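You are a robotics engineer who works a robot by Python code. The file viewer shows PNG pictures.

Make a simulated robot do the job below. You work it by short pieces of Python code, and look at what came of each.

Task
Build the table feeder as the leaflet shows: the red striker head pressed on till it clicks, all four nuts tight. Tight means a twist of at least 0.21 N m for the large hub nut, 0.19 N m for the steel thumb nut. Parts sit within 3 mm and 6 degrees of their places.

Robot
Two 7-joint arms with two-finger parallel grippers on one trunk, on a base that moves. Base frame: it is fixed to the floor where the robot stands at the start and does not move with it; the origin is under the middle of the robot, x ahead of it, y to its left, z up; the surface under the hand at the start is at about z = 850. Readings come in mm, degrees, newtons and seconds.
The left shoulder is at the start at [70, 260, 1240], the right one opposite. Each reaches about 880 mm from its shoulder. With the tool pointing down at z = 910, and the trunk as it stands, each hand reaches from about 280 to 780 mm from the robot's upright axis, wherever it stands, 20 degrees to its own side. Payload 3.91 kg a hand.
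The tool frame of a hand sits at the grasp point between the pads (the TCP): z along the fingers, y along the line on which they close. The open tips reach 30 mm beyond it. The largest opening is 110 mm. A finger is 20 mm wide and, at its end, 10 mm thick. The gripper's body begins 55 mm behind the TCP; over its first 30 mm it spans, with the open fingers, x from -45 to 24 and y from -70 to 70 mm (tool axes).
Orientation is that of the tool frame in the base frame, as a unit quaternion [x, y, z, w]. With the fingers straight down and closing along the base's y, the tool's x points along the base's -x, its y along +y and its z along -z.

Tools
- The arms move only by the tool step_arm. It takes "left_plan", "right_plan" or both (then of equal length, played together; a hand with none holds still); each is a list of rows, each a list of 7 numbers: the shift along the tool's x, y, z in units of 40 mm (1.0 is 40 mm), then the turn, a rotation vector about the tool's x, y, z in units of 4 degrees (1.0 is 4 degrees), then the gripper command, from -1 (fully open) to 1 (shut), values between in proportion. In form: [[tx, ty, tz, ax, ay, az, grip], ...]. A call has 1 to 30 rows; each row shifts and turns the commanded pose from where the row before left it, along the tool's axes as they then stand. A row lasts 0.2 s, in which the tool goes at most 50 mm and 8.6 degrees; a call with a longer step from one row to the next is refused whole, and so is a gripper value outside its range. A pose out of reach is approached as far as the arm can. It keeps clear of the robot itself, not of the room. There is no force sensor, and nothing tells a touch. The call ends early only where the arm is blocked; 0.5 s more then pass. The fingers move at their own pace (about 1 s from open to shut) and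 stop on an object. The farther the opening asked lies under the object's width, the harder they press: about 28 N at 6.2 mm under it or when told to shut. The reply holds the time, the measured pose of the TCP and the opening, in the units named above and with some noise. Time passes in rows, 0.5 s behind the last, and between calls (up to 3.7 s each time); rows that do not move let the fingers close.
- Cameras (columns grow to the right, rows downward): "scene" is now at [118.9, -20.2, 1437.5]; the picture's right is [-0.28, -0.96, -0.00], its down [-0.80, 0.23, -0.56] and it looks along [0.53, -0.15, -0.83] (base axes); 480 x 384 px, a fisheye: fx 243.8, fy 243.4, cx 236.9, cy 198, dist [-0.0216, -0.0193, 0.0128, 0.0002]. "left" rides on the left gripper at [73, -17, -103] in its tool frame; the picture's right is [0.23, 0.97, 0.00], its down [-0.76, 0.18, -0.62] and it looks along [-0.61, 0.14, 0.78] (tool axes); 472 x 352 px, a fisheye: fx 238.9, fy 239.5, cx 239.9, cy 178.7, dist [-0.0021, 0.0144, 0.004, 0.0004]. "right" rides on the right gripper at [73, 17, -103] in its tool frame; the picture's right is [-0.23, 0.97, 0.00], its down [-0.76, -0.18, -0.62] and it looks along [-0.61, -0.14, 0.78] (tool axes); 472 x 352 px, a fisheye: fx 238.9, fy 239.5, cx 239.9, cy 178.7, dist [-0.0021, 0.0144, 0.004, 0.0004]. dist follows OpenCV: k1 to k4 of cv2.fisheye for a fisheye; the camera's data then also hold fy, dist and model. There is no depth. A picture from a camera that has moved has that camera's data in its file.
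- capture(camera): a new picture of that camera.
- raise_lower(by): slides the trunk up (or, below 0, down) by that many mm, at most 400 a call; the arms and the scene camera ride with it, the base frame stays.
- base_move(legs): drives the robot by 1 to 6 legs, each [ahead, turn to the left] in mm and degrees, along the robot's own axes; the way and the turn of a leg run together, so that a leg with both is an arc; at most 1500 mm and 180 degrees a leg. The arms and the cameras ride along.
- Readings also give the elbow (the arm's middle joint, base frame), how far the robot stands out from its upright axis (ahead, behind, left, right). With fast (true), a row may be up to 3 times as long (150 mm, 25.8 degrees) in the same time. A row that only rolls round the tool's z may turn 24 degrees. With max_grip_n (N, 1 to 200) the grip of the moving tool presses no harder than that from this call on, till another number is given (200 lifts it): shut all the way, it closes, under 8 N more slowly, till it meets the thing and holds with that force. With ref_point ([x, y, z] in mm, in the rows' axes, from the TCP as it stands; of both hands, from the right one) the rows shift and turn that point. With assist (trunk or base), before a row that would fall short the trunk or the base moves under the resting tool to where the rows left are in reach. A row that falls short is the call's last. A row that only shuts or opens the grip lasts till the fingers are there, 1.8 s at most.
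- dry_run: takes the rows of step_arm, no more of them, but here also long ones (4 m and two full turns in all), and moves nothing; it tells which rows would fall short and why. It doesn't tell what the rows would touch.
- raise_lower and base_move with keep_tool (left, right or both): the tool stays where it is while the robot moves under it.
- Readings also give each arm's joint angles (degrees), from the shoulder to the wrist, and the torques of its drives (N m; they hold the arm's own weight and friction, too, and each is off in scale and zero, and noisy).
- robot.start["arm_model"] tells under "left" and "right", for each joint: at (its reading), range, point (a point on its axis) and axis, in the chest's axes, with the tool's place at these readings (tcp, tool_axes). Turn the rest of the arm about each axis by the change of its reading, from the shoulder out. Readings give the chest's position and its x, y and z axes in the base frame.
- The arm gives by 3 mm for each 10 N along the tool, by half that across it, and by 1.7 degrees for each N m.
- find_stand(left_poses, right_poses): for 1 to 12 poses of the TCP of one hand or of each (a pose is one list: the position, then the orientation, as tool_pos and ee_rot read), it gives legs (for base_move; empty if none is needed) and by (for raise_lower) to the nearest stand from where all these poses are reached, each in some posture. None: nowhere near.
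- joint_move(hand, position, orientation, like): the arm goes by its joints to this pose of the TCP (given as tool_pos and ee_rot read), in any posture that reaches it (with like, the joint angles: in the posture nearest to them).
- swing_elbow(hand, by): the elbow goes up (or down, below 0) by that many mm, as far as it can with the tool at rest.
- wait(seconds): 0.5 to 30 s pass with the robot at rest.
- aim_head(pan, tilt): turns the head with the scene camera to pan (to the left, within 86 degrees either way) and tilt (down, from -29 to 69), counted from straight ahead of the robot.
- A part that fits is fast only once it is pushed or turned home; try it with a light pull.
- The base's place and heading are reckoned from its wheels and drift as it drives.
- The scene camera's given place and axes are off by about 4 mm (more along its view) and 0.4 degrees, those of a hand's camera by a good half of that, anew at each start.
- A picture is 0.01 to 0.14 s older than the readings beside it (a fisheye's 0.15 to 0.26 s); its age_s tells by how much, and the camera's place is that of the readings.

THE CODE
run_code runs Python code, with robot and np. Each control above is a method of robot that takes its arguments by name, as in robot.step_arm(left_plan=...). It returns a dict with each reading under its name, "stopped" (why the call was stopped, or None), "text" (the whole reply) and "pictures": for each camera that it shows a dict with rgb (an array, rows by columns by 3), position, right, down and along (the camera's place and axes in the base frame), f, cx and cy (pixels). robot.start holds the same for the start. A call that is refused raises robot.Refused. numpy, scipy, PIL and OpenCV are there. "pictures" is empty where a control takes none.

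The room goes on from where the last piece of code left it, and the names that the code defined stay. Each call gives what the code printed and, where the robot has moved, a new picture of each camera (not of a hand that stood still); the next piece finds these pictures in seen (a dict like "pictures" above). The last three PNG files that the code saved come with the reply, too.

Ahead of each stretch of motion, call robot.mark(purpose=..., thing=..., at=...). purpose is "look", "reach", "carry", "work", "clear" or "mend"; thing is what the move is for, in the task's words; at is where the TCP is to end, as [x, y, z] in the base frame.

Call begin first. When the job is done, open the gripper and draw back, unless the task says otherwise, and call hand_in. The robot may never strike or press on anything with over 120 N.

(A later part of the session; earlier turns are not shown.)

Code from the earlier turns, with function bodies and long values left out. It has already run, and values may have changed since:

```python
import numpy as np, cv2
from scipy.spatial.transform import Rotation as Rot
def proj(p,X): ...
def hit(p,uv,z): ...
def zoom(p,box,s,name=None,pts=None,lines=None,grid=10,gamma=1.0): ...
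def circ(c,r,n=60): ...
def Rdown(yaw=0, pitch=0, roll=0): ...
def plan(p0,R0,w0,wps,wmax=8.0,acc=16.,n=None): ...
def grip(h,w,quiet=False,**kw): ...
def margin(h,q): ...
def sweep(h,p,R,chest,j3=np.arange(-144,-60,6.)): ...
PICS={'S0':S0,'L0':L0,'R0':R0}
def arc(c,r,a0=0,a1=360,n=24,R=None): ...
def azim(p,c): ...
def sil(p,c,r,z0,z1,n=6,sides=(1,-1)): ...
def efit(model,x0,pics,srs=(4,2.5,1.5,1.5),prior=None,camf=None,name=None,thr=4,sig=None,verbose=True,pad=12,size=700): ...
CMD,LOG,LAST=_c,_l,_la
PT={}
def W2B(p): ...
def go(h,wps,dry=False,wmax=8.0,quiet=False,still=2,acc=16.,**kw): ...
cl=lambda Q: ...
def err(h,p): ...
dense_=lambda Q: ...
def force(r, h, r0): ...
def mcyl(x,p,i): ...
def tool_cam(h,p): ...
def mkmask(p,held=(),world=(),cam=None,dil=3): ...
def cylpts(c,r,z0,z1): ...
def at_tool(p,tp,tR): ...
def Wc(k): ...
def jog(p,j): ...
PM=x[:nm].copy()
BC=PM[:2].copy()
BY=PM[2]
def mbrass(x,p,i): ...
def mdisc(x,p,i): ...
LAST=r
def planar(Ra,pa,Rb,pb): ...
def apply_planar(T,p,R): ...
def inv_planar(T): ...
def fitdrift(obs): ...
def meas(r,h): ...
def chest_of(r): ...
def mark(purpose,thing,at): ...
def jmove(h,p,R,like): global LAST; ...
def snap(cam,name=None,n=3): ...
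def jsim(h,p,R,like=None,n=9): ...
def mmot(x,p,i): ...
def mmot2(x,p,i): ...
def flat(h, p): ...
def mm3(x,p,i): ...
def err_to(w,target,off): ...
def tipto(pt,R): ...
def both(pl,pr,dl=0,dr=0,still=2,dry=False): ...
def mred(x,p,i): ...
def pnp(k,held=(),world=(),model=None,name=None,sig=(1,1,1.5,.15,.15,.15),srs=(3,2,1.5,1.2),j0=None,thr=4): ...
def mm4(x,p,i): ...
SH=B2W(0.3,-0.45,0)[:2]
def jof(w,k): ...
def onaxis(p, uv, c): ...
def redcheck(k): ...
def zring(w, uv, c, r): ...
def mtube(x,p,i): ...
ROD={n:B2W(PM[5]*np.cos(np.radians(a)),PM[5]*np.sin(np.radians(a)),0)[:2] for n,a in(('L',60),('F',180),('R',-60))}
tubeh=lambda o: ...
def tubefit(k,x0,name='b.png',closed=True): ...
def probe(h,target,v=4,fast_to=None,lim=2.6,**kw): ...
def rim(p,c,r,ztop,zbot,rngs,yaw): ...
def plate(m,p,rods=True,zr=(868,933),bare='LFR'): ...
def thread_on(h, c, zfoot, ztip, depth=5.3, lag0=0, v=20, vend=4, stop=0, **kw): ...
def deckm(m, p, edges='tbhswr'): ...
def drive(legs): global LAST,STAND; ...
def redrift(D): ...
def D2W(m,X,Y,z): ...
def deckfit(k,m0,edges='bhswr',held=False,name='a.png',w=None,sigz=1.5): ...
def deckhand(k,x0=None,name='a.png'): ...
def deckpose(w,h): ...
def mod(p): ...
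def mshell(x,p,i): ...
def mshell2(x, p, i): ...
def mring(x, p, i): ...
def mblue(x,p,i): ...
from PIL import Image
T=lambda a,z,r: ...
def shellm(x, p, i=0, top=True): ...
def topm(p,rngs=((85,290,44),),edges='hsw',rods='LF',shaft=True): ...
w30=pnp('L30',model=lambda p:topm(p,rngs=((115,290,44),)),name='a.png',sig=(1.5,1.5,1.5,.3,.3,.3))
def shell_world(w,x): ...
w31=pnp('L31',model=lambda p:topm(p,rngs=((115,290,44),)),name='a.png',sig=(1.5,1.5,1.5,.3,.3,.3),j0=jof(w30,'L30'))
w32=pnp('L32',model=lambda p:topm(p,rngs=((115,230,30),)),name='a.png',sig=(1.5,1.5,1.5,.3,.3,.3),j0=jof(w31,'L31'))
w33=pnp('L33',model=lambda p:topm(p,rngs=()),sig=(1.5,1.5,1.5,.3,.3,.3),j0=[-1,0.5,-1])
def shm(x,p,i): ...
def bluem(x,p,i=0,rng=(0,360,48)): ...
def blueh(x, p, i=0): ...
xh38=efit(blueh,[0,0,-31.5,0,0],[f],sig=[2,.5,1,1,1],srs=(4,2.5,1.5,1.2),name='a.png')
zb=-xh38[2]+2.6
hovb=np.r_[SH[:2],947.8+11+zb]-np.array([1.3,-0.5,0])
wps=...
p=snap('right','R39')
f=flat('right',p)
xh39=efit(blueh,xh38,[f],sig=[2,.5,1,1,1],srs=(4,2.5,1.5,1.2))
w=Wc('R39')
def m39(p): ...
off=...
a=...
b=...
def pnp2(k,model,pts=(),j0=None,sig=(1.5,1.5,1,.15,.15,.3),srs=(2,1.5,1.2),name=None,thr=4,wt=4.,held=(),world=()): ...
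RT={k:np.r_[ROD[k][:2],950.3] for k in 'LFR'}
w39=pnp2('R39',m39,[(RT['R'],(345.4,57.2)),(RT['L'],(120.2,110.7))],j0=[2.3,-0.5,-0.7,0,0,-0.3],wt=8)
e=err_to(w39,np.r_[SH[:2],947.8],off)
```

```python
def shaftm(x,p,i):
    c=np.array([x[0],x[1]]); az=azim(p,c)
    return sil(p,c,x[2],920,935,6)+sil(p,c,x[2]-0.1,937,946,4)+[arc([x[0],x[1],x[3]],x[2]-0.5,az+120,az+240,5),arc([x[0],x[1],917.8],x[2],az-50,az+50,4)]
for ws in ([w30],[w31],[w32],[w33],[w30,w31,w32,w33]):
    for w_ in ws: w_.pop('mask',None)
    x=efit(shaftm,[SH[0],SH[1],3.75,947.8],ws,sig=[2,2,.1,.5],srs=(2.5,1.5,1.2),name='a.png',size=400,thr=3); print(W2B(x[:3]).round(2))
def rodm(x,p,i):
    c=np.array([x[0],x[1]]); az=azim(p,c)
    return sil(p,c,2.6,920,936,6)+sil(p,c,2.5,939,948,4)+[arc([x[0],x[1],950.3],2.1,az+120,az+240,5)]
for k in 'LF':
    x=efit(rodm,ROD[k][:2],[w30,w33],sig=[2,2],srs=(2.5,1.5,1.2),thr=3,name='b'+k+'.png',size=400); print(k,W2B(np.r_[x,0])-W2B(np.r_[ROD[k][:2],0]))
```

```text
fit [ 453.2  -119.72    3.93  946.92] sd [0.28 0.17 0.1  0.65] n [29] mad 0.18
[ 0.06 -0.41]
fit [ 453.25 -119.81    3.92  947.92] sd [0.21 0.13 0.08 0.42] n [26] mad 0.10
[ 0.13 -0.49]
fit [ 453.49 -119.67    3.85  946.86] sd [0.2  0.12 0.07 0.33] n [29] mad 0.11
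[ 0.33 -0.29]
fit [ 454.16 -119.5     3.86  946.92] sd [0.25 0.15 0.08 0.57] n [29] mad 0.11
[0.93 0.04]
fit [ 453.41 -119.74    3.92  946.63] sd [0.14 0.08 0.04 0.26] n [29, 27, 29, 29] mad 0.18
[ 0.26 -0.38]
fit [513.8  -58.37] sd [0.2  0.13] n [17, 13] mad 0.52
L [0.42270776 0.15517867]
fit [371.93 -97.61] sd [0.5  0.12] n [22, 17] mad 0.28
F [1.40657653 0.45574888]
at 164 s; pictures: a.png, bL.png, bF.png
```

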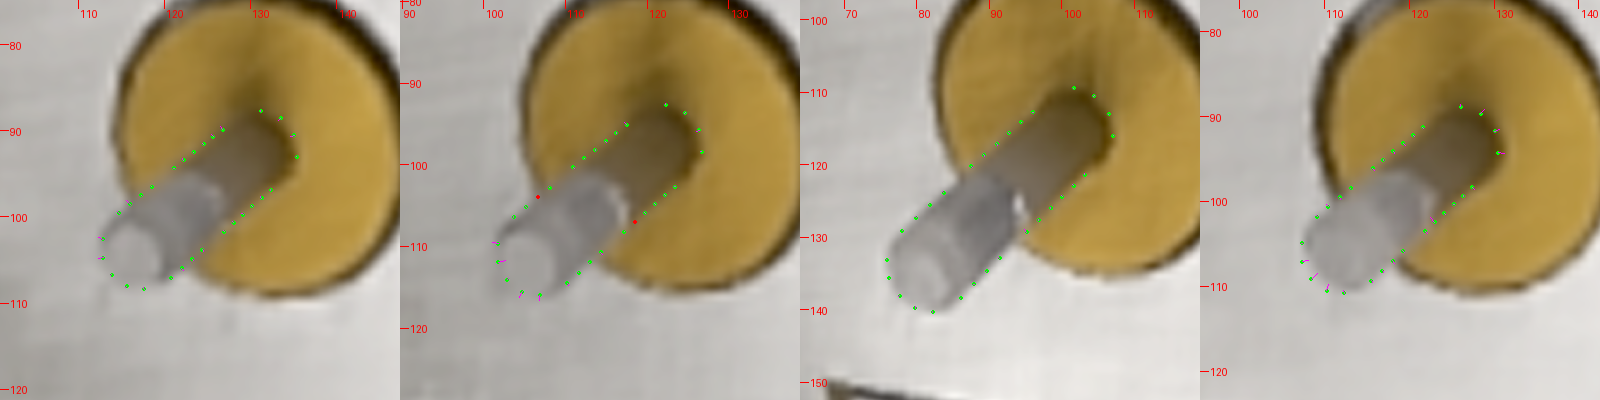

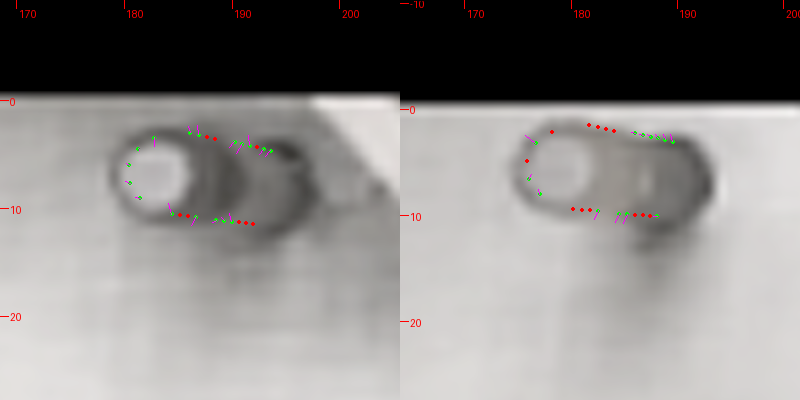

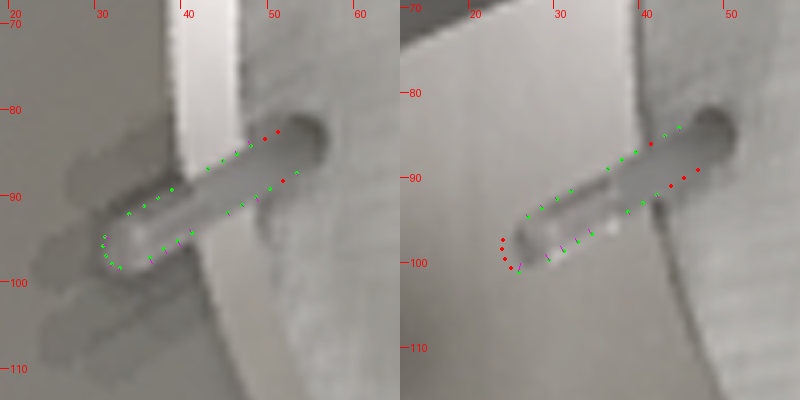

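```python
c=np.r_[hovb[0]-1.1,hovb[1]+0.15,953.3]
ok=thread_on('right',c,917.8,947.8,lag0=-1.0,v=12,vend=3)
p=snap('right','R40')
f=flat('right',p); xh40=efit(blueh,xh39,[f],sig=[2,.5,1,1,1],srs=(4,2.5,1.5,1.2))
zoom(p,(90,0,400,250),4,'a.png',gamma=0.7)
```

```text
probe right force [ 0.1 -0.1 -0. ] lag read [ 1.9  0.8 -1.7] cam [ 3.1  1.3 -1.7] w 22.8 True
t 166.9 stopped None chest [9.9, 0.5, 1239.0]
right [ 452.54763065 -119.11079804  953.7       ] err [1.5 0.1 0.4] [ 0.01  0.11 -0.32] yaw 165.1 w 22.8 
   q [101.0, -0.9, -110.3, 99.2, -68.1, 7.7, 10.4] tq [21.92, 2.06, 8.83, -2.44, -0.29, 0.02, 0.42] elb [381.0, -330.9, 1300.3]
[ 1.3 -0.9 -0.3]
R40 cam-cmd [ 2.76  0.88 -2.4 ] [-0.04  0.11 -0.33]
fit [ -0.13   0.1  -31.54   0.13  -0.59] sd [0.07 0.1  0.13 0.17 0.2 ] n [49] mad 0.06
at 167 s; pictures: scene, right, a.png
```

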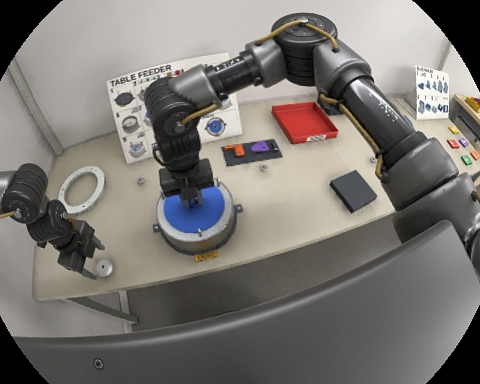

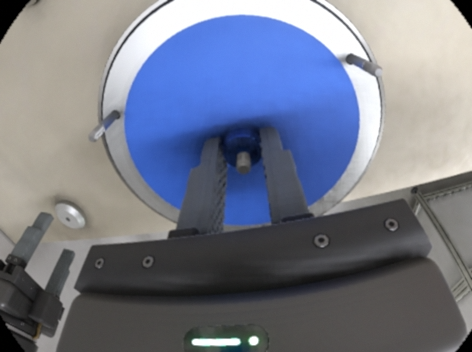

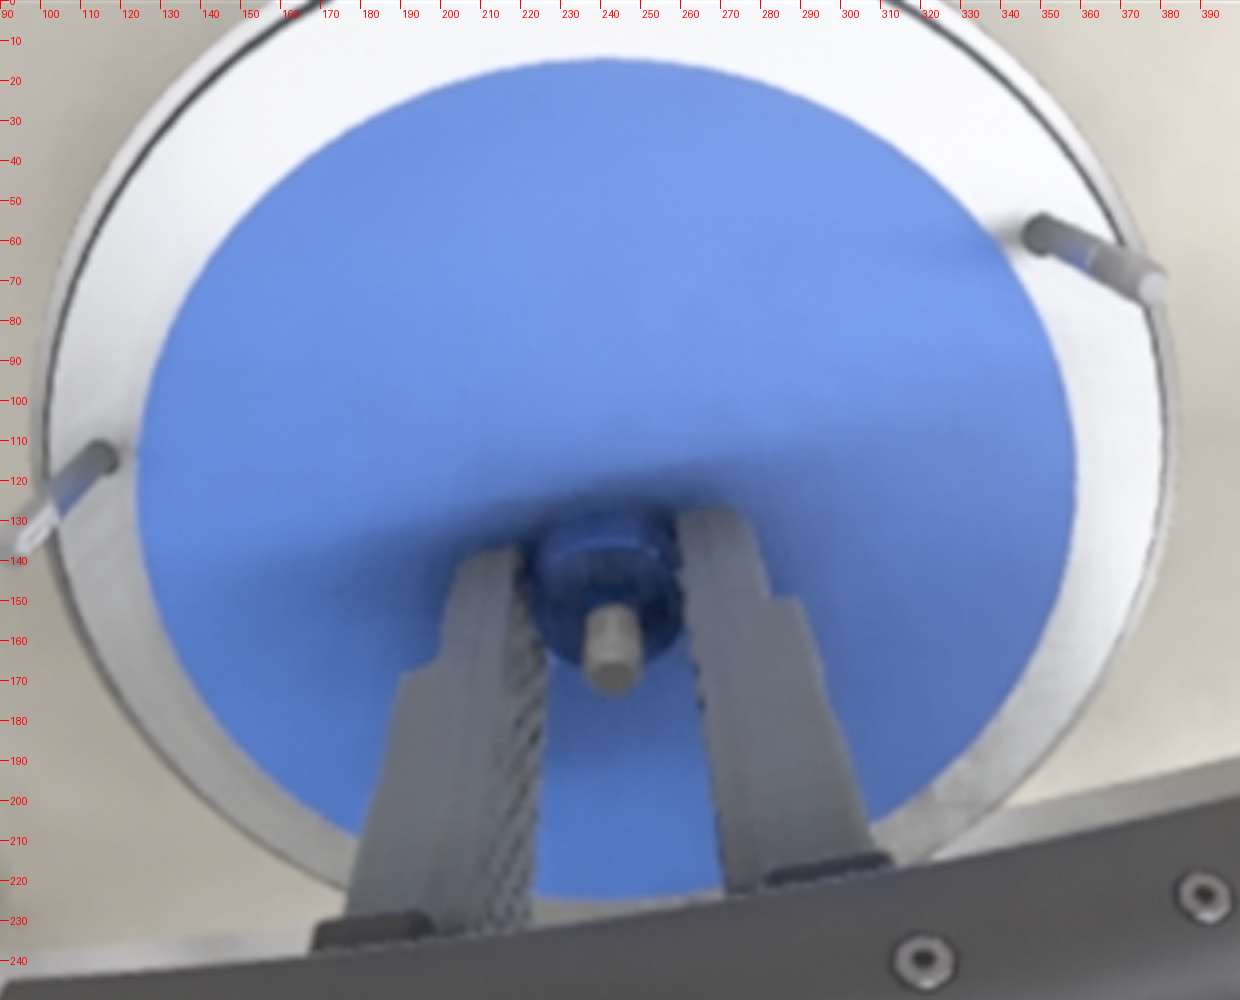

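```python
p=snap('right','R40',n=8); s=snap('scene','S12',n=8)
a=np.array(zoom(p,(48,193,93,238),14)); b=np.array(zoom(PICS['S6'],(82,245,127,290),14)); c_=np.array(zoom(PICS['S6'],(378,167,423,212),14,gamma=0.6))
Image.fromarray(np.hstack([a,b,c_])).save('a.png')
w=Wc('L34')
def conem(x,p,i=0):
    # cx,cy,ztop,rtop,zskirt,rbot,rhole
    c=np.array([x[0],x[1],x[2]])
    return [arc(c,x[3],0,360,30),arc(c,x[6],0,360,12),arc([x[0],x[1],x[4]],x[5],0,360,30)]
xc=efit(conem,[PT['cone'][0],PT['cone'][1],863.5,19,853,26,4],[w],sig=[3,3,3,3,3,3,.3],srs=(5,3,2,1.5),name='b.png')
```

```text
R40 cam-cmd [ 2.76  0.88 -2.4 ] [-0.04  0.11 -0.33]
fit [440.44 176.72 863.93  20.06 853.2   26.07   3.99] sd [0.42 1.12 2.6  0.32 2.77 0.42 0.12] n [62] mad 0.11
at 167 s; pictures: a.png, b.png
```

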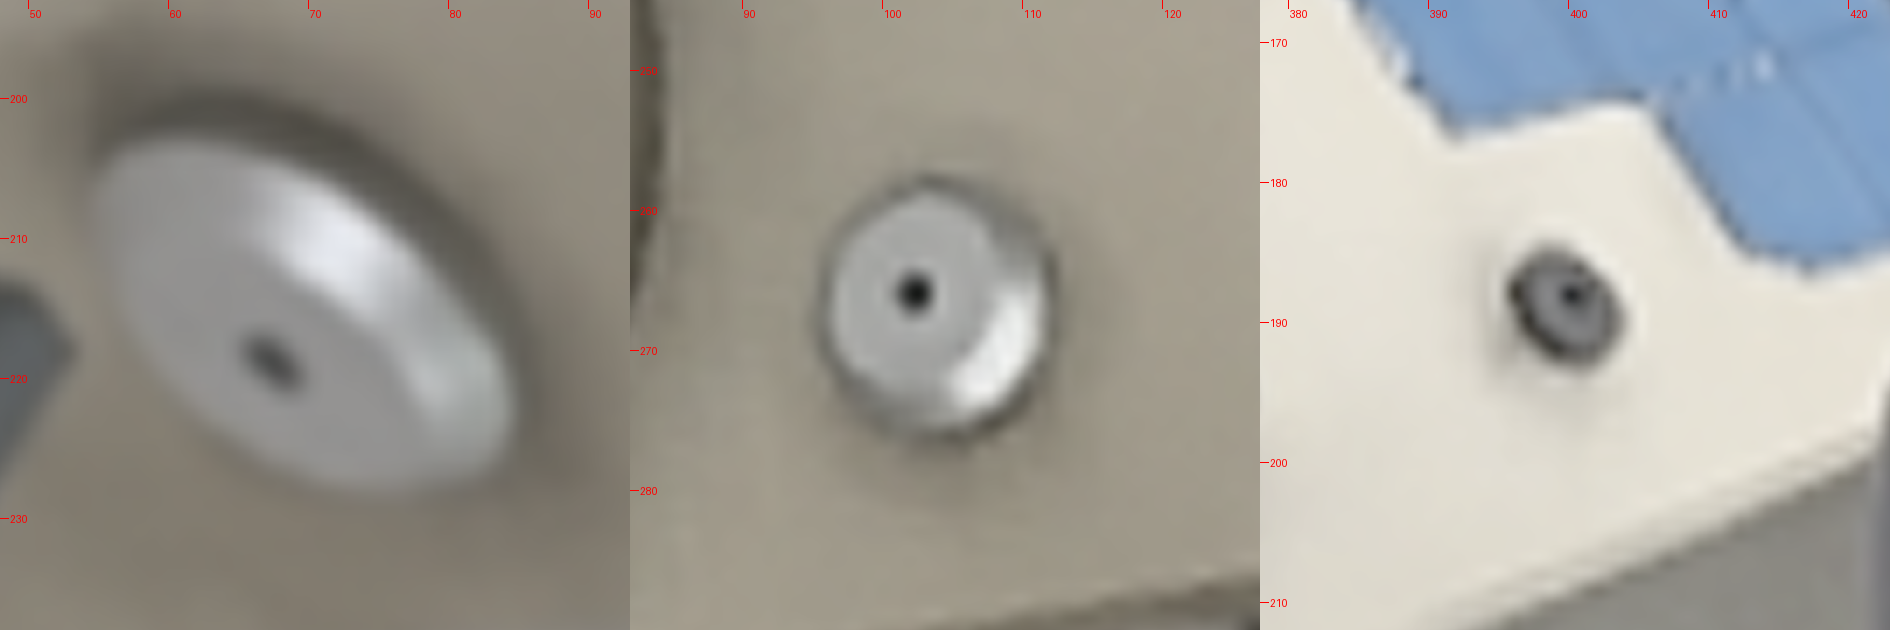

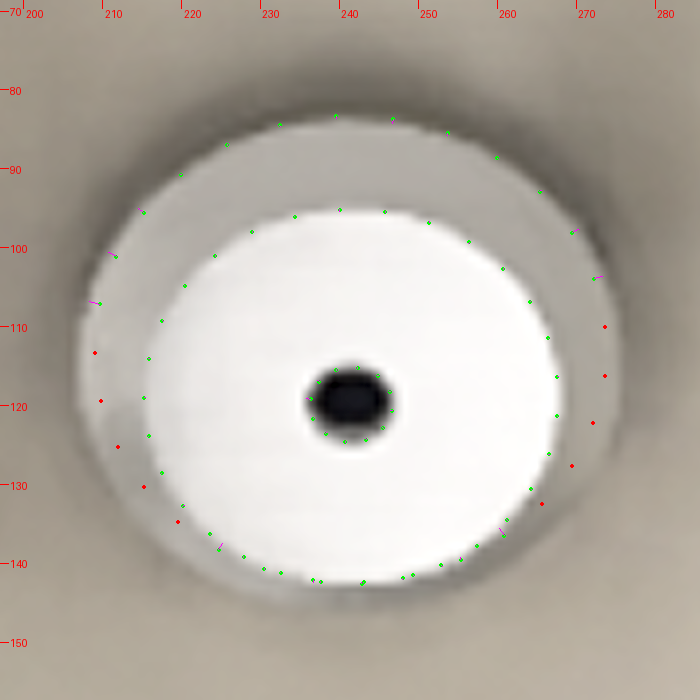

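```python
w40=pnp2('R40',lambda p:[arc(np.r_[BC[:2],917],95.5,BY-110,BY-68,10),arc(np.r_[BC[:2],917],95.5,BY-54,BY-35,6),arc(np.r_[BC[:2],917],95.5,BY+15,BY+54,12),arc(np.r_[BC[:2],917],95.5,BY+68,BY+110,10)]+sil(p,ROD['R'],2.6,919,936,5)+sil(p,ROD['L'],2.6,919,936,5)+sil(p,SH,3.9,937,946,3),j0=[1.8,-0.7,-1.2,0,0,-0.3],name='c.png')
print(jof(w40,'R40'))
xc=efit(conem,[440.4,176.7,863.9,20,857,27.5,4],[w],sig=[3,3,.3,3,3,3,.3],srs=(2.5,2,1.5),name='b.png',thr=2.5)
zoom(w40,(48,193,93,238),16,'a.png',lines=[circ([xc[0],xc[1],xc[2]],xc[3]),circ([xc[0],xc[1],xc[4]],xc[5]),circ([xc[0],xc[1],849.5],xc[5])])
```

```text
fit [ 0.51  0.32 -0.37 -0.17 -0.2  -0.29] sd [0.13 0.12 0.13 0.1  0.15 0.1 ] n [61] mad 0.15
[ 2.30639367 -0.3830154  -1.56674533]
fit [440.41 176.71 863.89  20.07 857.82  27.09   3.99] sd [0.09 0.19 0.4  0.08 0.5  0.1  0.1 ] n [72] mad 0.09
at 167 s; pictures: c.png, b.png, a.png
```

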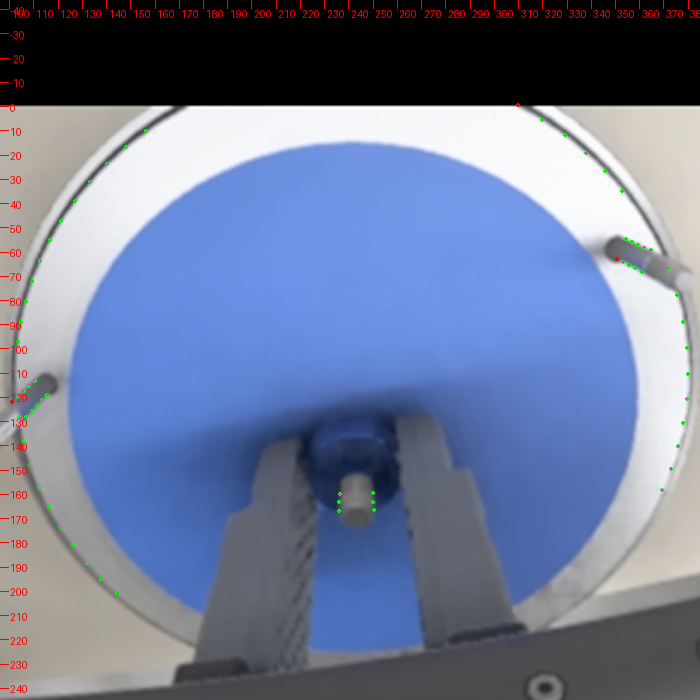

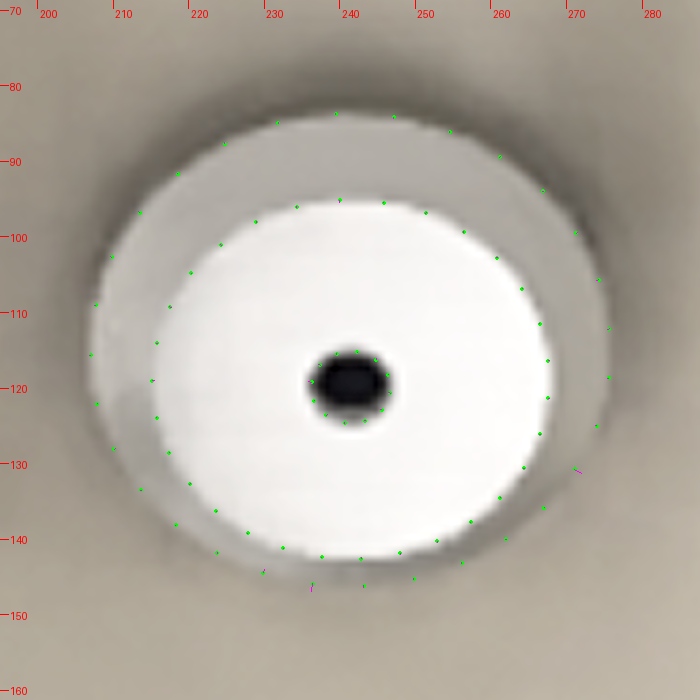

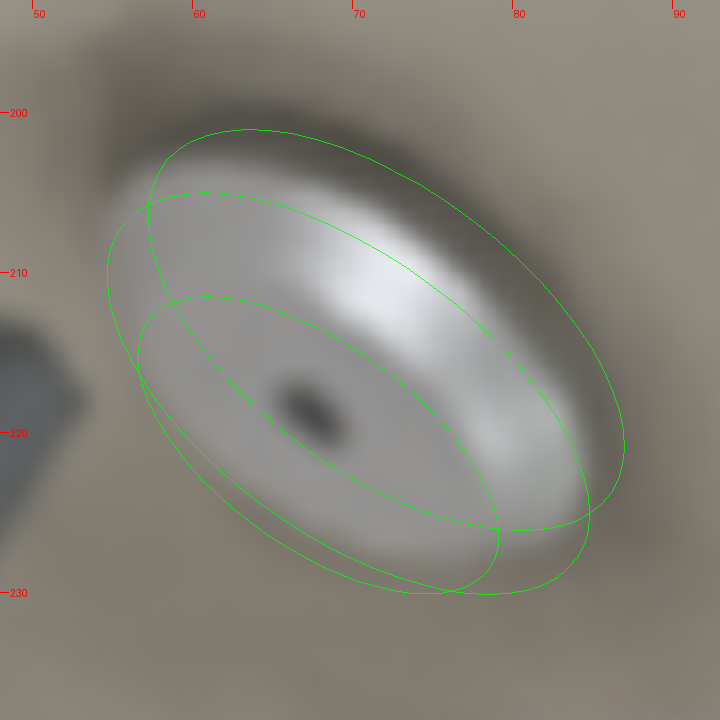

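```python
print(PT['black'])
ch=chest_of(LAST)
for yw in (180,210,240,270,300):
    o=sweep('right',np.r_[PT['black'][:2],885],Rdown(BY+yw),ch); print(yw,[ (q.round(0),round(float(margin('right',q)),0)) for q in o[:1]])
for yw in (355,340,180,25,15):
    o=sweep('right',np.r_[SH[:2],972],Rdown(BY+yw),ch); print('plate',yw,[ (q.round(0),round(float(margin('right',q)),0)) for q in o[:2]])
print(robot.start['arm_model']['right'])
```

```text
[ 192.80906416 -751.05142322  861.96163995]
180 [(array([ 103.,   82., -126.,   81.,  -67.,    5.,  -91.]), 17.0)]
210 [(array([ 103.,   82., -126.,   81.,  -67.,    5., -121.]), 17.0)]
240 [(array([ 103.,   82., -126.,   81.,  -67.,    5., -151.]), 17.0)]
270 [(array([ 103.,   82., -126.,   81.,  -67.,    5.,  179.]), 17.0)]
300 [(array([ 103.,   82., -126.,   81.,  -67.,    5.,  149.]), 17.0)]
plate 355 [(array([ 107.,   -1., -114.,  101.,  -63.,   12., -163.]), 21.0), (array([ 111.,   -3., -120.,  102.,  -56.,   14., -160.]), 20.0)]
plate 340 [(array([ 107.,   -1., -114.,  101.,  -63.,   12., -148.]), 21.0), (array([ 111.,   -3., -120.,  102.,  -56.,   14., -145.]), 20.0)]
plate 180 [(array([ 107.,   -1., -114.,  101.,  -63.,   12.,   12.]), 21.0), (array([ 111.,   -3., -120.,  102.,  -56.,   14.,   15.]), 20.0)]
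plate 25 [(array([ 107.,   -1., -114.,  101.,  -63.,   12.,  167.]), 21.0), (array([ 111.,   -3., -120.,  102.,  -56.,   14.,  170.]), 20.0)]
plate 15 [(array([ 107.,   -1., -114.,  101.,  -63.,   12.,  177.]), 21.0), (array([ 111.,   -3., -120.,  102.,  -56.,   14.,  180.]), 20.0)]
{'at': [-7.14, 128.25, 18.99, 123.16, -74.06, 36.05, 137.44], 'range': [[-66.0, 170.0], [-23.0, 147.0], [-147.0, 147.0], [2.0, 144.0], [-84.0, 84.0], [-115.0, 115.0], [-172.0, 172.0]], 'point': [[69.8, -187.5, 0.1], [69.8, -259.8, 0.1], [78.6, -349.0, 69.9], [129.0, -550.7, 236.9], [326.1, -428.8, 203.6], [359.7, -459.8, 141.0], [359.7, -459.8, 86.0]], 'axis': [[0.0, -1.0, 0.0003], [-0.9923, 0.0, 0.1241], [0.0768, -0.7852, 0.6145], [-0.2308, 0.5856, 0.7771], [0.5949, -0.5471, 0.5889], [0.677, 0.736, -0.0002], [0.0003, -0.0005, -1.0]], 'slides': [False, False, False, False, False, False, False], 'tcp': [359.8, -459.9, -49.0], 'tool_axes': [[-1.0, 0.001, -0.0003], [0.001, 1.0, -0.0005], [0.0003, -0.0005, -1.0]]}
at 167 s; pictures: none, as the robot has not moved
```

```python
mark('clear','blue disc',CMD['right'][0]+[0,0,45])
r=grip('right',40,quiet=True)
p0=CMD['right'][0]; Rbk=Rdown(BY+230); bkp=np.r_[PT['black'][:2],927.]
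pr=plan(*CMD['right'],[dict(p=p0+[0,0,48],v=24,b=10),dict(p=p0+(bkp-p0)*[.35,.35,0]+[0,0,55],R=Rdown(BY+196),v=48,b=40),dict(p=bkp,R=Rbk,w=56,v=48)])
cnp=np.array([440.4,176.7,881.4])
pl=plan(*CMD['left'],[dict(p=cnp+[0,0,12],w=70,v=14,b=2),dict(p=cnp,v=4)])
both(pl,pr,dl=len(pr)-len(pl),dry=True)
mark('reach','steel cone and hub nut',cnp)
r=both(pl,pr,dl=len(pr)-len(pl),still=1)
rC0=r
r=grip('left',0)
pL=snap('left','L35'); p=snap('right','R41')
zoom(pL,(170,80,320,230),6,'a.png',gamma=0.8); zoom(p,(190,60,300,170),8,'b.png',gamma=0.5)
```

```text
20 rows: every row is in reach
t 172.4 stopped None chest [9.6, -0.3, 1241.0]
left [439.87035624 179.46525042 880.9       ] err [-0.5  2.8 -0.5] [ 0.05  0.15 -0.24] yaw -124.9 w 69.9 
   q [95.6, 41.3, -123.9, 130.5, -63.5, -15.5, 63.6] tq [14.78, -2.21, 5.67, 1.45, 0.06, 0.06, -0.09] elb [491.5, 381.5, 1252.3]
right [ 193.66805788 -750.61248197  926.3       ] err [ 0.9  0.4 -0.7] [-0.04 -0.25 -0.46] yaw -145.1 w 56.3 
   q [110.2, 84.2, -124.3, 82.8, -76.0, 3.7, -140.5] tq [10.02, -7.23, 8.79, -1.75, -0.24, 0.02, 0.43] elb [-13.1, -649.4, 1244.2]
t 173.5 stopped None chest [9.6, -0.3, 1241.0]
left [440.17132235 178.96583136 880.7       ] err [-0.2  2.3 -0.7] [ 0.1   0.05 -0.24] yaw -124.9 w 52.4 
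   q [95.6, 41.1, -123.9, 130.4, -63.5, -15.5, 63.6] tq [15.25, -2.01, 6.4, 1.49, 0.05, -0.02, -0.03] elb [489.5, 381.6, 1252.8]
L35 cam-cmd [-0.27  1.51  0.9 ] [ 0.02  0.06 -0.18]
R41 cam-cmd [ 1.72  0.89 -0.81] [-0.09 -0.29 -0.47]
at 174 s; pictures: scene, right, left, a.png, b.png
```

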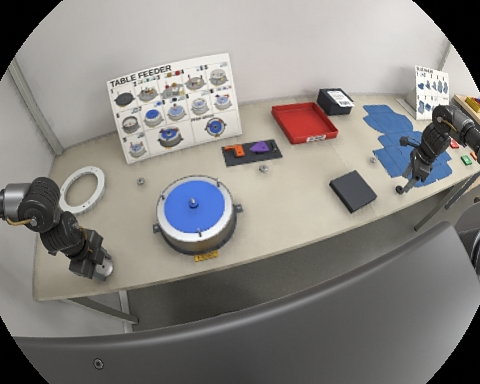

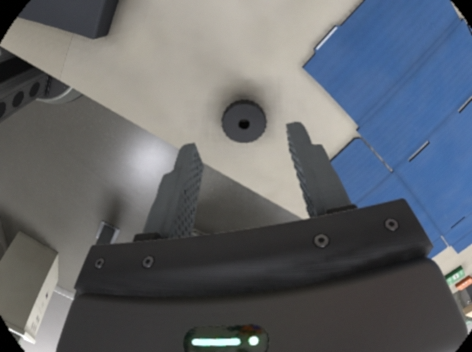

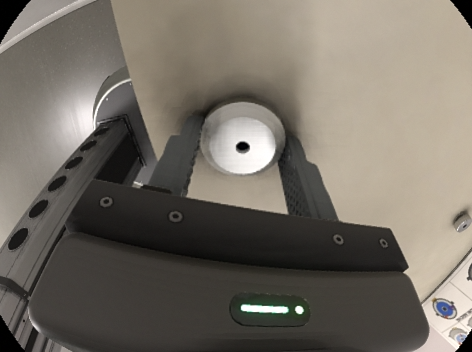

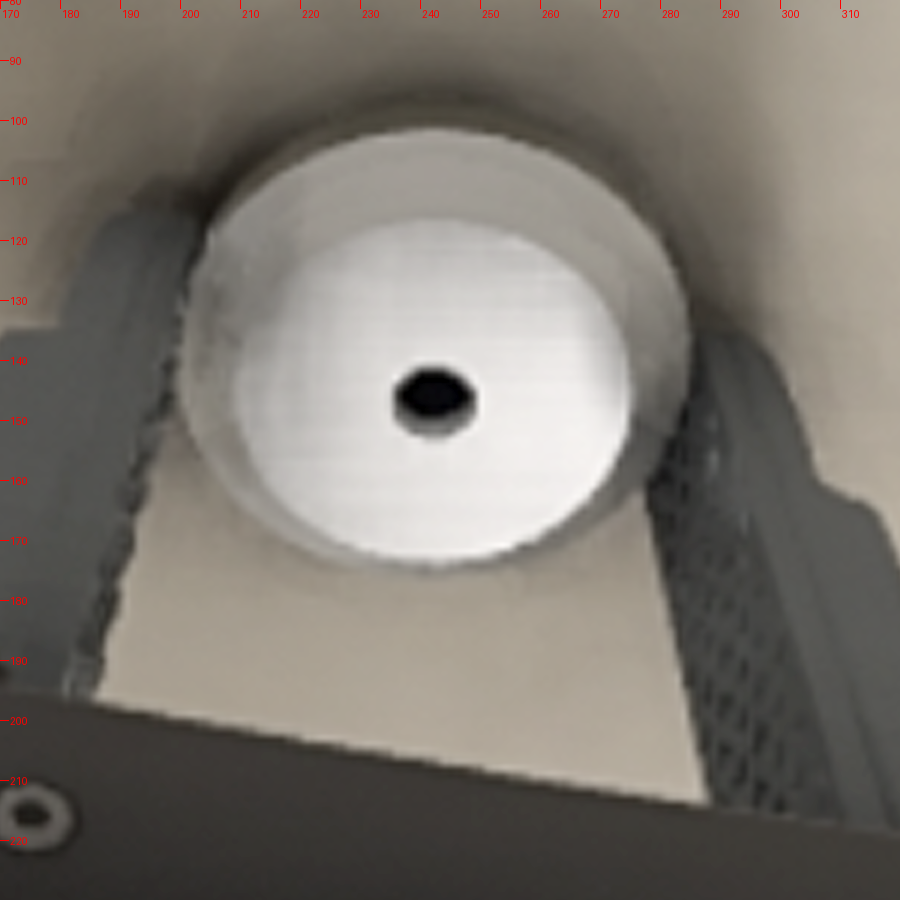

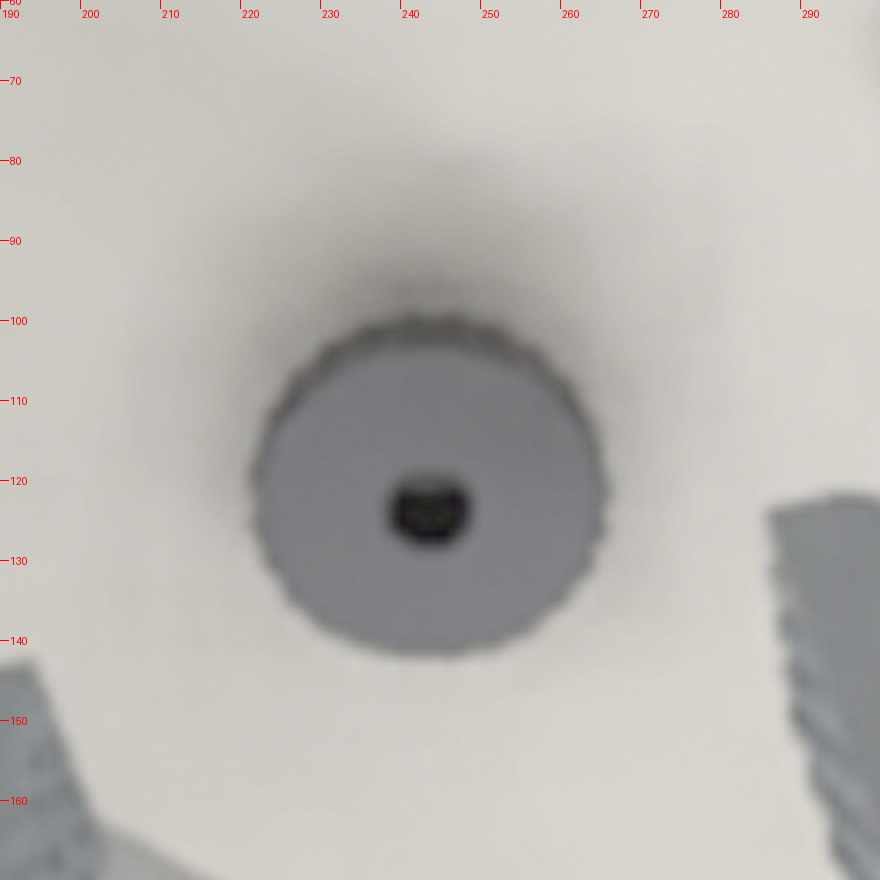

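```python
def coneh(x,p,i=0):
    Rr=Rot.from_euler('xy',x[3:5],degrees=True).as_matrix(); c=np.array(x[:3]); cs=c+Rr@[0,0,-x[5]]
    return [arc(c,x[6],0,360,30,R=Rr),arc(c,3.99,0,360,12,R=Rr),arc(cs,x[7],-65,65,16,R=Rr),arc(cs,x[7],115,160,5,R=Rr),arc(cs,x[7],200,245,5,R=Rr)]
f=flat('left',PICS['L35']); xh35=efit(coneh,[0,0,-17.5,0,0,6.1,20.07,27.09],[f],sig=[2,.5,1,1,1,.5,.3,.3],srs=(4,2.5,1.5,1.2),thr=3)
p0=CMD['left'][0]; zc=881.4-849.5
hovc=np.r_[SH[:2],947.8+5+zc]-np.array([-0.6,0.4,0])
wps=[dict(p=p0+[0,0,12],v=10,b=3),dict(p=p0+(hovc-p0)*[.25,.25,0]+[0,0,112],v=40,b=35),dict(p=hovc+[0,0,10],v=40,b=5),dict(p=hovc,v=8)]
pl=plan(*CMD['left'],wps,acc=12)
for p_,R_,w_ in pl: print(W2B(p_).round(0),round(p_[2]-zc,1),end=' | ')
go('left',wps,dry=True,acc=12)
```

```text
fit [  0.86   0.02 -17.19  -0.02  -0.18   6.01  19.87  26.91] sd [0.59 0.17 1.01 0.4  0.49 0.21 0.17 0.23] n [66] mad 0.10
[-87. 283.] 856.9 | [-86. 279.] 866.7 | [-82. 268.] 883.0 | [-77. 250.] 907.9 | [-70. 229.] 938.0 | [-61. 199.] 958.6 | [-50. 163.] 961.8 | [-39. 127.] 962.0 | [-28.  91.] 962.2 | [-16.  55.] 962.5 | [-7. 26.] 962.6 | [-1.  7.] 962.8 | [ 1. -1.] 959.3 | [ 1. -1.] 952.8 | 14 rows: every row is in reach
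at 174 s; pictures: scene
```

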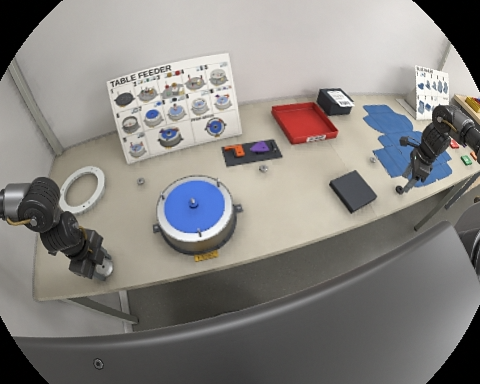

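```python
w=Wc('R41')
def nutm(x,p,i=0):
    c=np.array(x[:3]); az=azim(p,c)
    return [arc(c,x[3],az+80,az+280,24),arc(c,x[3],az-50,az+50,10),arc(c,x[4],0,360,12),arc([x[0],x[1],x[5]],x[3],az-50,az+50,10)]
h0=hit(w,(243.6,124),861.5); print(h0)
xbk=efit(nutm,[h0[0],h0[1],861.5,17.3,4,849.5],[w],sig=[3,3,3,1,.5,.2],srs=(2.5,2,1.5),name='a.png',thr=2.5)
```

```text
[ 191.41470544 -753.13246113  861.5       ]
fit [ 190.61 -753.57  859.48   16.77    4.04  849.51] sd [0.23 0.13 0.58 0.12 0.1  0.27] n [56] mad 0.13
at 174 s; pictures: a.png
```

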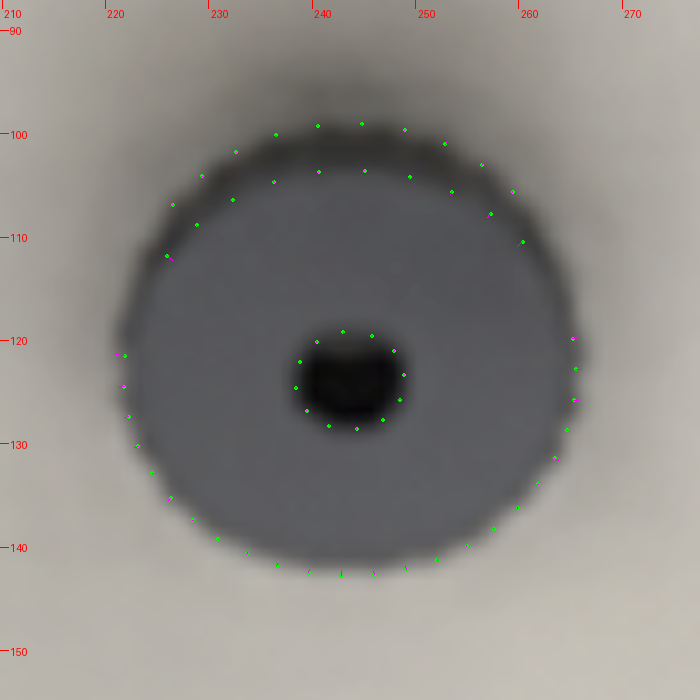

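```python
bkp=np.array([190.6,-753.6,882.0])
pr=plan(*CMD['right'],[dict(p=bkp+[0,0,12],w=48,v=14,b=2),dict(p=bkp,v=4)])
pl=plan(*CMD['left'],wps,acc=12)
mark('carry','steel cone',np.r_[SH[:2],920.4+zc])
r=both(pl,pr,dr=len(pl)-len(pr),still=1)
mark('reach','hub nut',bkp)
r=grip('right',0)
pL=snap('left','L36'); p=snap('right','R42')
f=flat('left',pL); xh36=efit(coneh,xh35,[f],sig=[2,.5,1,1,1,.01,.01,.01],srs=(2.5,1.5,1.2),thr=3)
f=flat('left',PICS['L35']); xh35=efit(coneh,xh35,[f],sig=[2,.5,1,1,1,.01,.01,.01],srs=(2.5,1.5,1.2),thr=3)
w=Wc('L36')
zoom(w,(90,0,400,250),4,'a.png',gamma=0.8,pts=[RT[k] for k in 'LRF'],lines=[circ(np.r_[BC[:2],917],95.5),circ(np.r_[SH[:2],920.4],77.85)])
zoom(p,(190,100,300,200),8,'b.png',gamma=0.5)
```

```text
t 176.7 stopped None chest [9.9, -0.5, 1241.4]
left [ 454.54704691 -118.80693191  984.1       ] err [ 0.5  1.4 -0.6] [ 0.15  0.21 -0.24] yaw -124.9 w 52.4 
   q [105.5, -1.9, -110.4, 99.3, -66.9, 12.2, 80.3] tq [18.35, 0.98, 7.03, -1.22, 0.12, -0.04, -0.15] elb [486.9, 106.5, 1334.5]
right [ 191.67366832 -753.51634324  881.4       ] err [ 1.1  0.1 -0.6] [-0.04 -0.25 -0.1 ] yaw -144.7 w 48.1 
   q [102.9, 82.3, -127.3, 80.9, -65.8, 5.4, -140.3] tq [10.6, -3.87, 8.31, -2.14, -0.29, -0.02, 0.4] elb [-4.8, -650.5, 1238.0]
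t 177.6 stopped None chest [9.7, -0.6, 1241.4]
right [ 191.27289573 -753.11711732  881.1       ] err [ 0.7  0.5 -0.9] [-0.07 -0.14  0.01] yaw -144.6 w 29.9 
   q [102.8, 82.3, -127.2, 80.7, -65.8, 5.5, -140.5] tq [10.09, -4.7, 8.21, -2.28, -0.26, 0.04, 0.4] elb [-4.2, -650.4, 1239.2]
L36 cam-cmd [-1.32  1.97 -0.11] [ 0.03  0.06 -0.17]
R42 cam-cmd [ 1.61  0.88 -1.9 ] [-0.06 -0.19  0.03]
fit [  0.85   0.01 -17.25   0.02  -0.04   6.01  19.87  26.9 ] sd [0.15 0.08 0.32 0.39 0.42 0.01 0.01 0.01] n [68] mad 0.08
fit [  0.88   0.03 -17.16  -0.03  -0.22   6.01  19.86  26.91] sd [0.16 0.09 0.32 0.4  0.4  0.01 0.01 0.01] n [66] mad 0.09
at 178 s; pictures: scene, right, left, a.png, b.png
```

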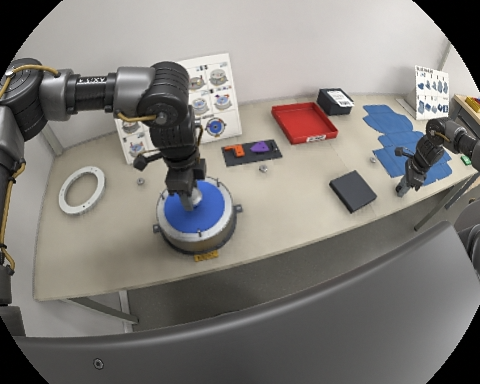

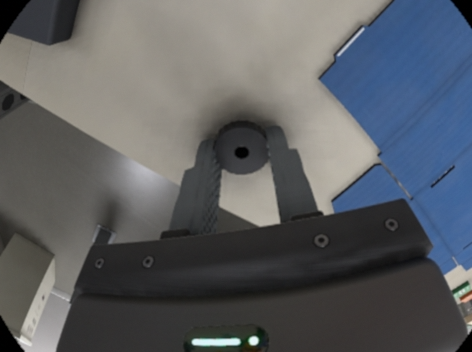

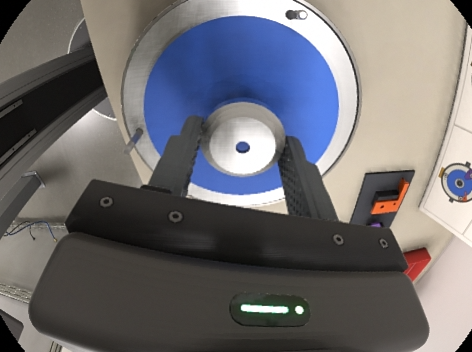

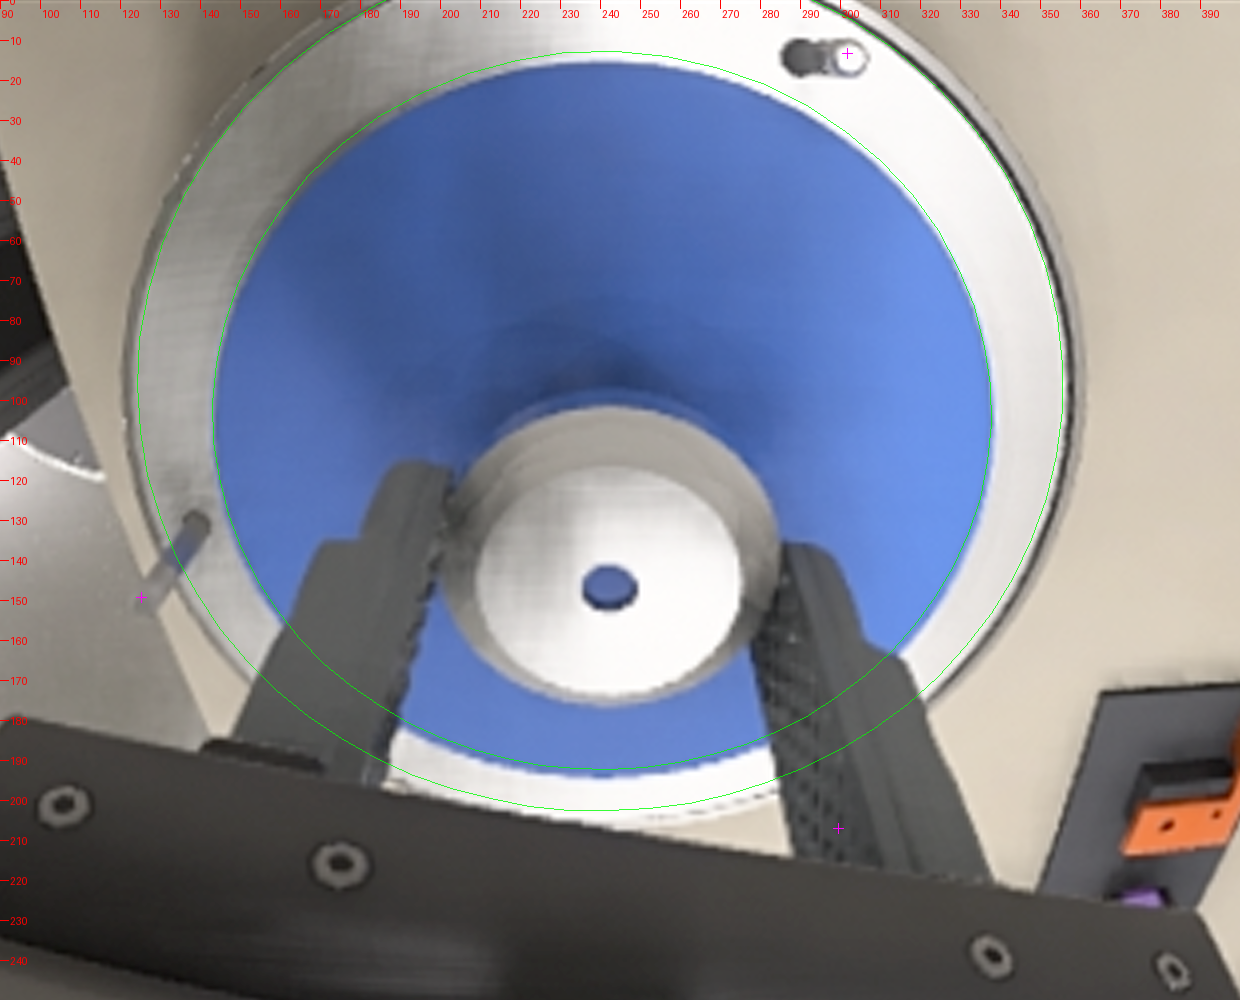

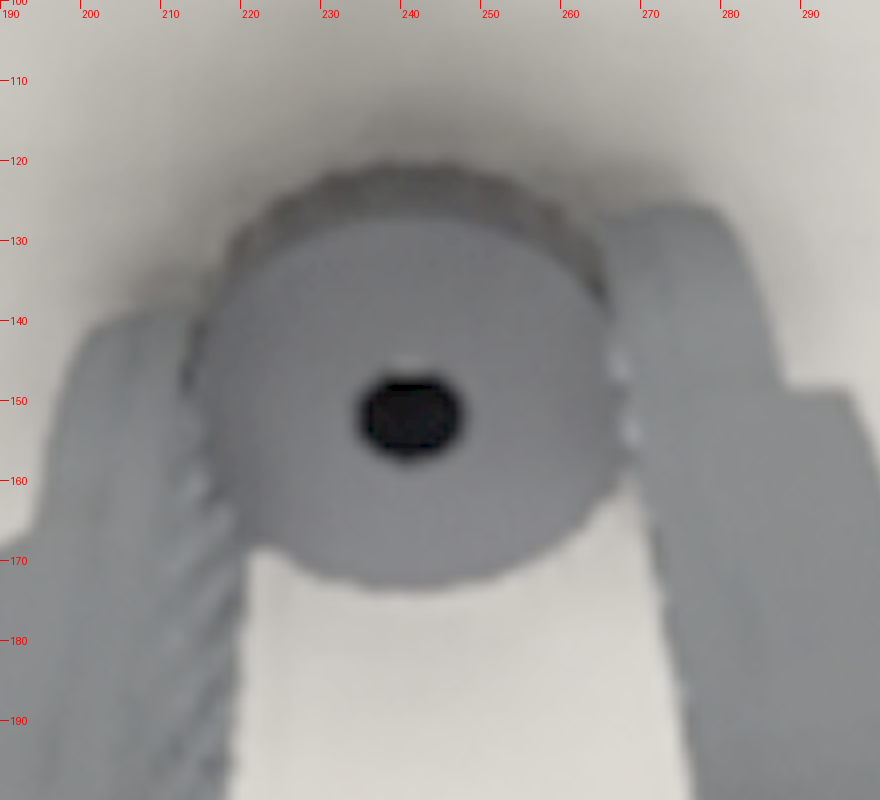

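```python
def mdisc(p,rngs=((0,360,70),),deck=((0,360,60),),rods='LFR',zd=920.4):
    E=[arc(np.r_[SH[:2],zd],77.85,BY+a,BY+b,n) for a,b,n in rngs]+[arc(np.r_[BC[:2],917],95.5,BY+a,BY+b,n) for a,b,n in deck]
    for k in rods: E+=sil(p,ROD[k],2.6,920,936,4)
    return E
Fl=np.diag([1.,-1,-1])
heldc=[cylpts([0.85,0,0],28,17,32)]
try:
    w36=pnp2('L36',lambda p:mdisc(p,deck=((-20,50,14),(70,170,18)),rods='LF'),j0=[-0.7,1.5,-0.3],held=heldc,name='a.png',srs=(3,2,1.5,1.2))
except Exception as e:
    print('err',e); w36=pnp2('L36',lambda p:mdisc(p,deck=((-20,50,14),(70,170,18)),rods='LF'),j0=[-0.7,1.5,-0.3],name='a.png',srs=(3,2,1.5,1.2))
e=err_to(w36,np.r_[SH[:2],947.8],Fl@xh36[:3]); print(jof(w36,'L36').round(2),e.round(2))
```

```text
fit [ 1.05  0.83 -1.62 -0.68 -0.04  0.25] sd [0.26 0.31 0.25 0.25 0.15 0.15] n [89] mad 0.18
[ 0.35  2.33 -1.92] [ -1.43  -2.43 -17.73]
at 178 s; pictures: a.png
```

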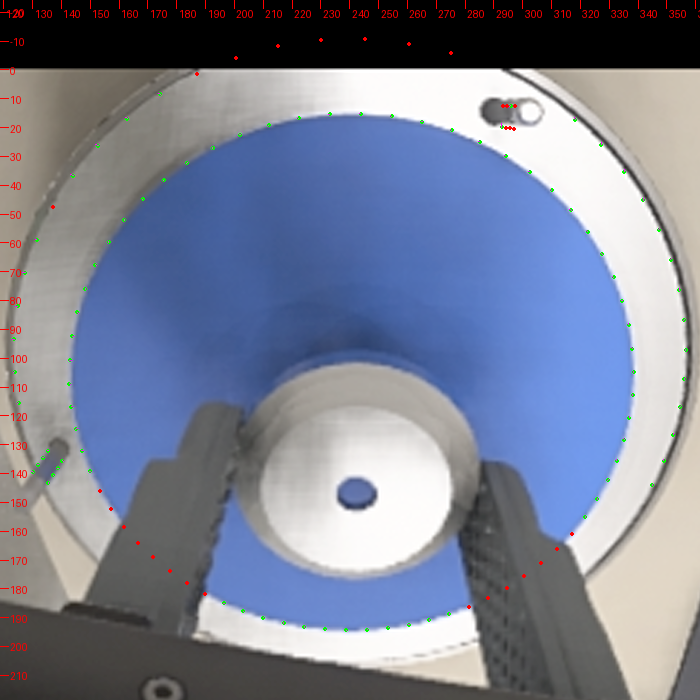

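```python
for nm_,m_ in (('disc',lambda p:mdisc(p,deck=(),rods='')),('deck',lambda p:mdisc(p,rngs=(),deck=((-30,45,16),(95,170,18),(235,265,6)),rods='LF'))):
    for sg_ in (.03,.15):
        w_=pnp2('L36',m_,j0=[-0.3,1.5,-0.8,0.08,0.13,-0.2],held=heldc,srs=(3,2,1.5,1.2),sig=(1.5,1.5,1,sg_,sg_,.1),name=nm_+'.png')
        e=err_to(w_,np.r_[SH[:2],947.8],Fl@xh36[:3]); print(nm_,sg_,jof(w_,'L36').round(2),e.round(2))
zoom(w_,(275,0,320,30),20,'a.png',pts=[RT['L'],np.r_[ROD['L'][:2],917]],lines=[circ(RT['L'],2.6),circ(np.r_[ROD['L'][:2],917],3.2)])
```

```text
fit [ 0.92 -0.06 -0.47 -0.   -0.    0.  ] sd [0.09 0.09 0.14 0.04 0.04 0.13] n [55] mad 0.08
disc 0.03 [ 0.62  1.44 -1.27] [ -1.65  -1.77 -18.38]
fit [ 0.86 -0.02 -0.48 -0.03 -0.04  0.  ] sd [0.26 0.22 0.16 0.16 0.16 0.13] n [55] mad 0.08
disc 0.15 [ 0.56  1.48 -1.28] [ -1.61  -1.8  -18.37]
fit [ 1.1  -0.85 -1.52 -0.01 -0.01 -0.27] sd [0.13 0.11 0.22 0.04 0.04 0.13] n [46] mad 0.18
deck 0.03 [ 0.8   0.65 -2.32] [ -1.84  -0.97 -17.33]
fit [ 0.84 -0.55 -1.49 -0.24 -0.12 -0.19] sd [0.42 0.31 0.21 0.24 0.25 0.15] n [45] mad 0.15
deck 0.15 [ 0.54  0.95 -2.29] [ -1.61  -1.21 -17.36]
at 178 s; pictures: disc.png, deck.png, a.png
```

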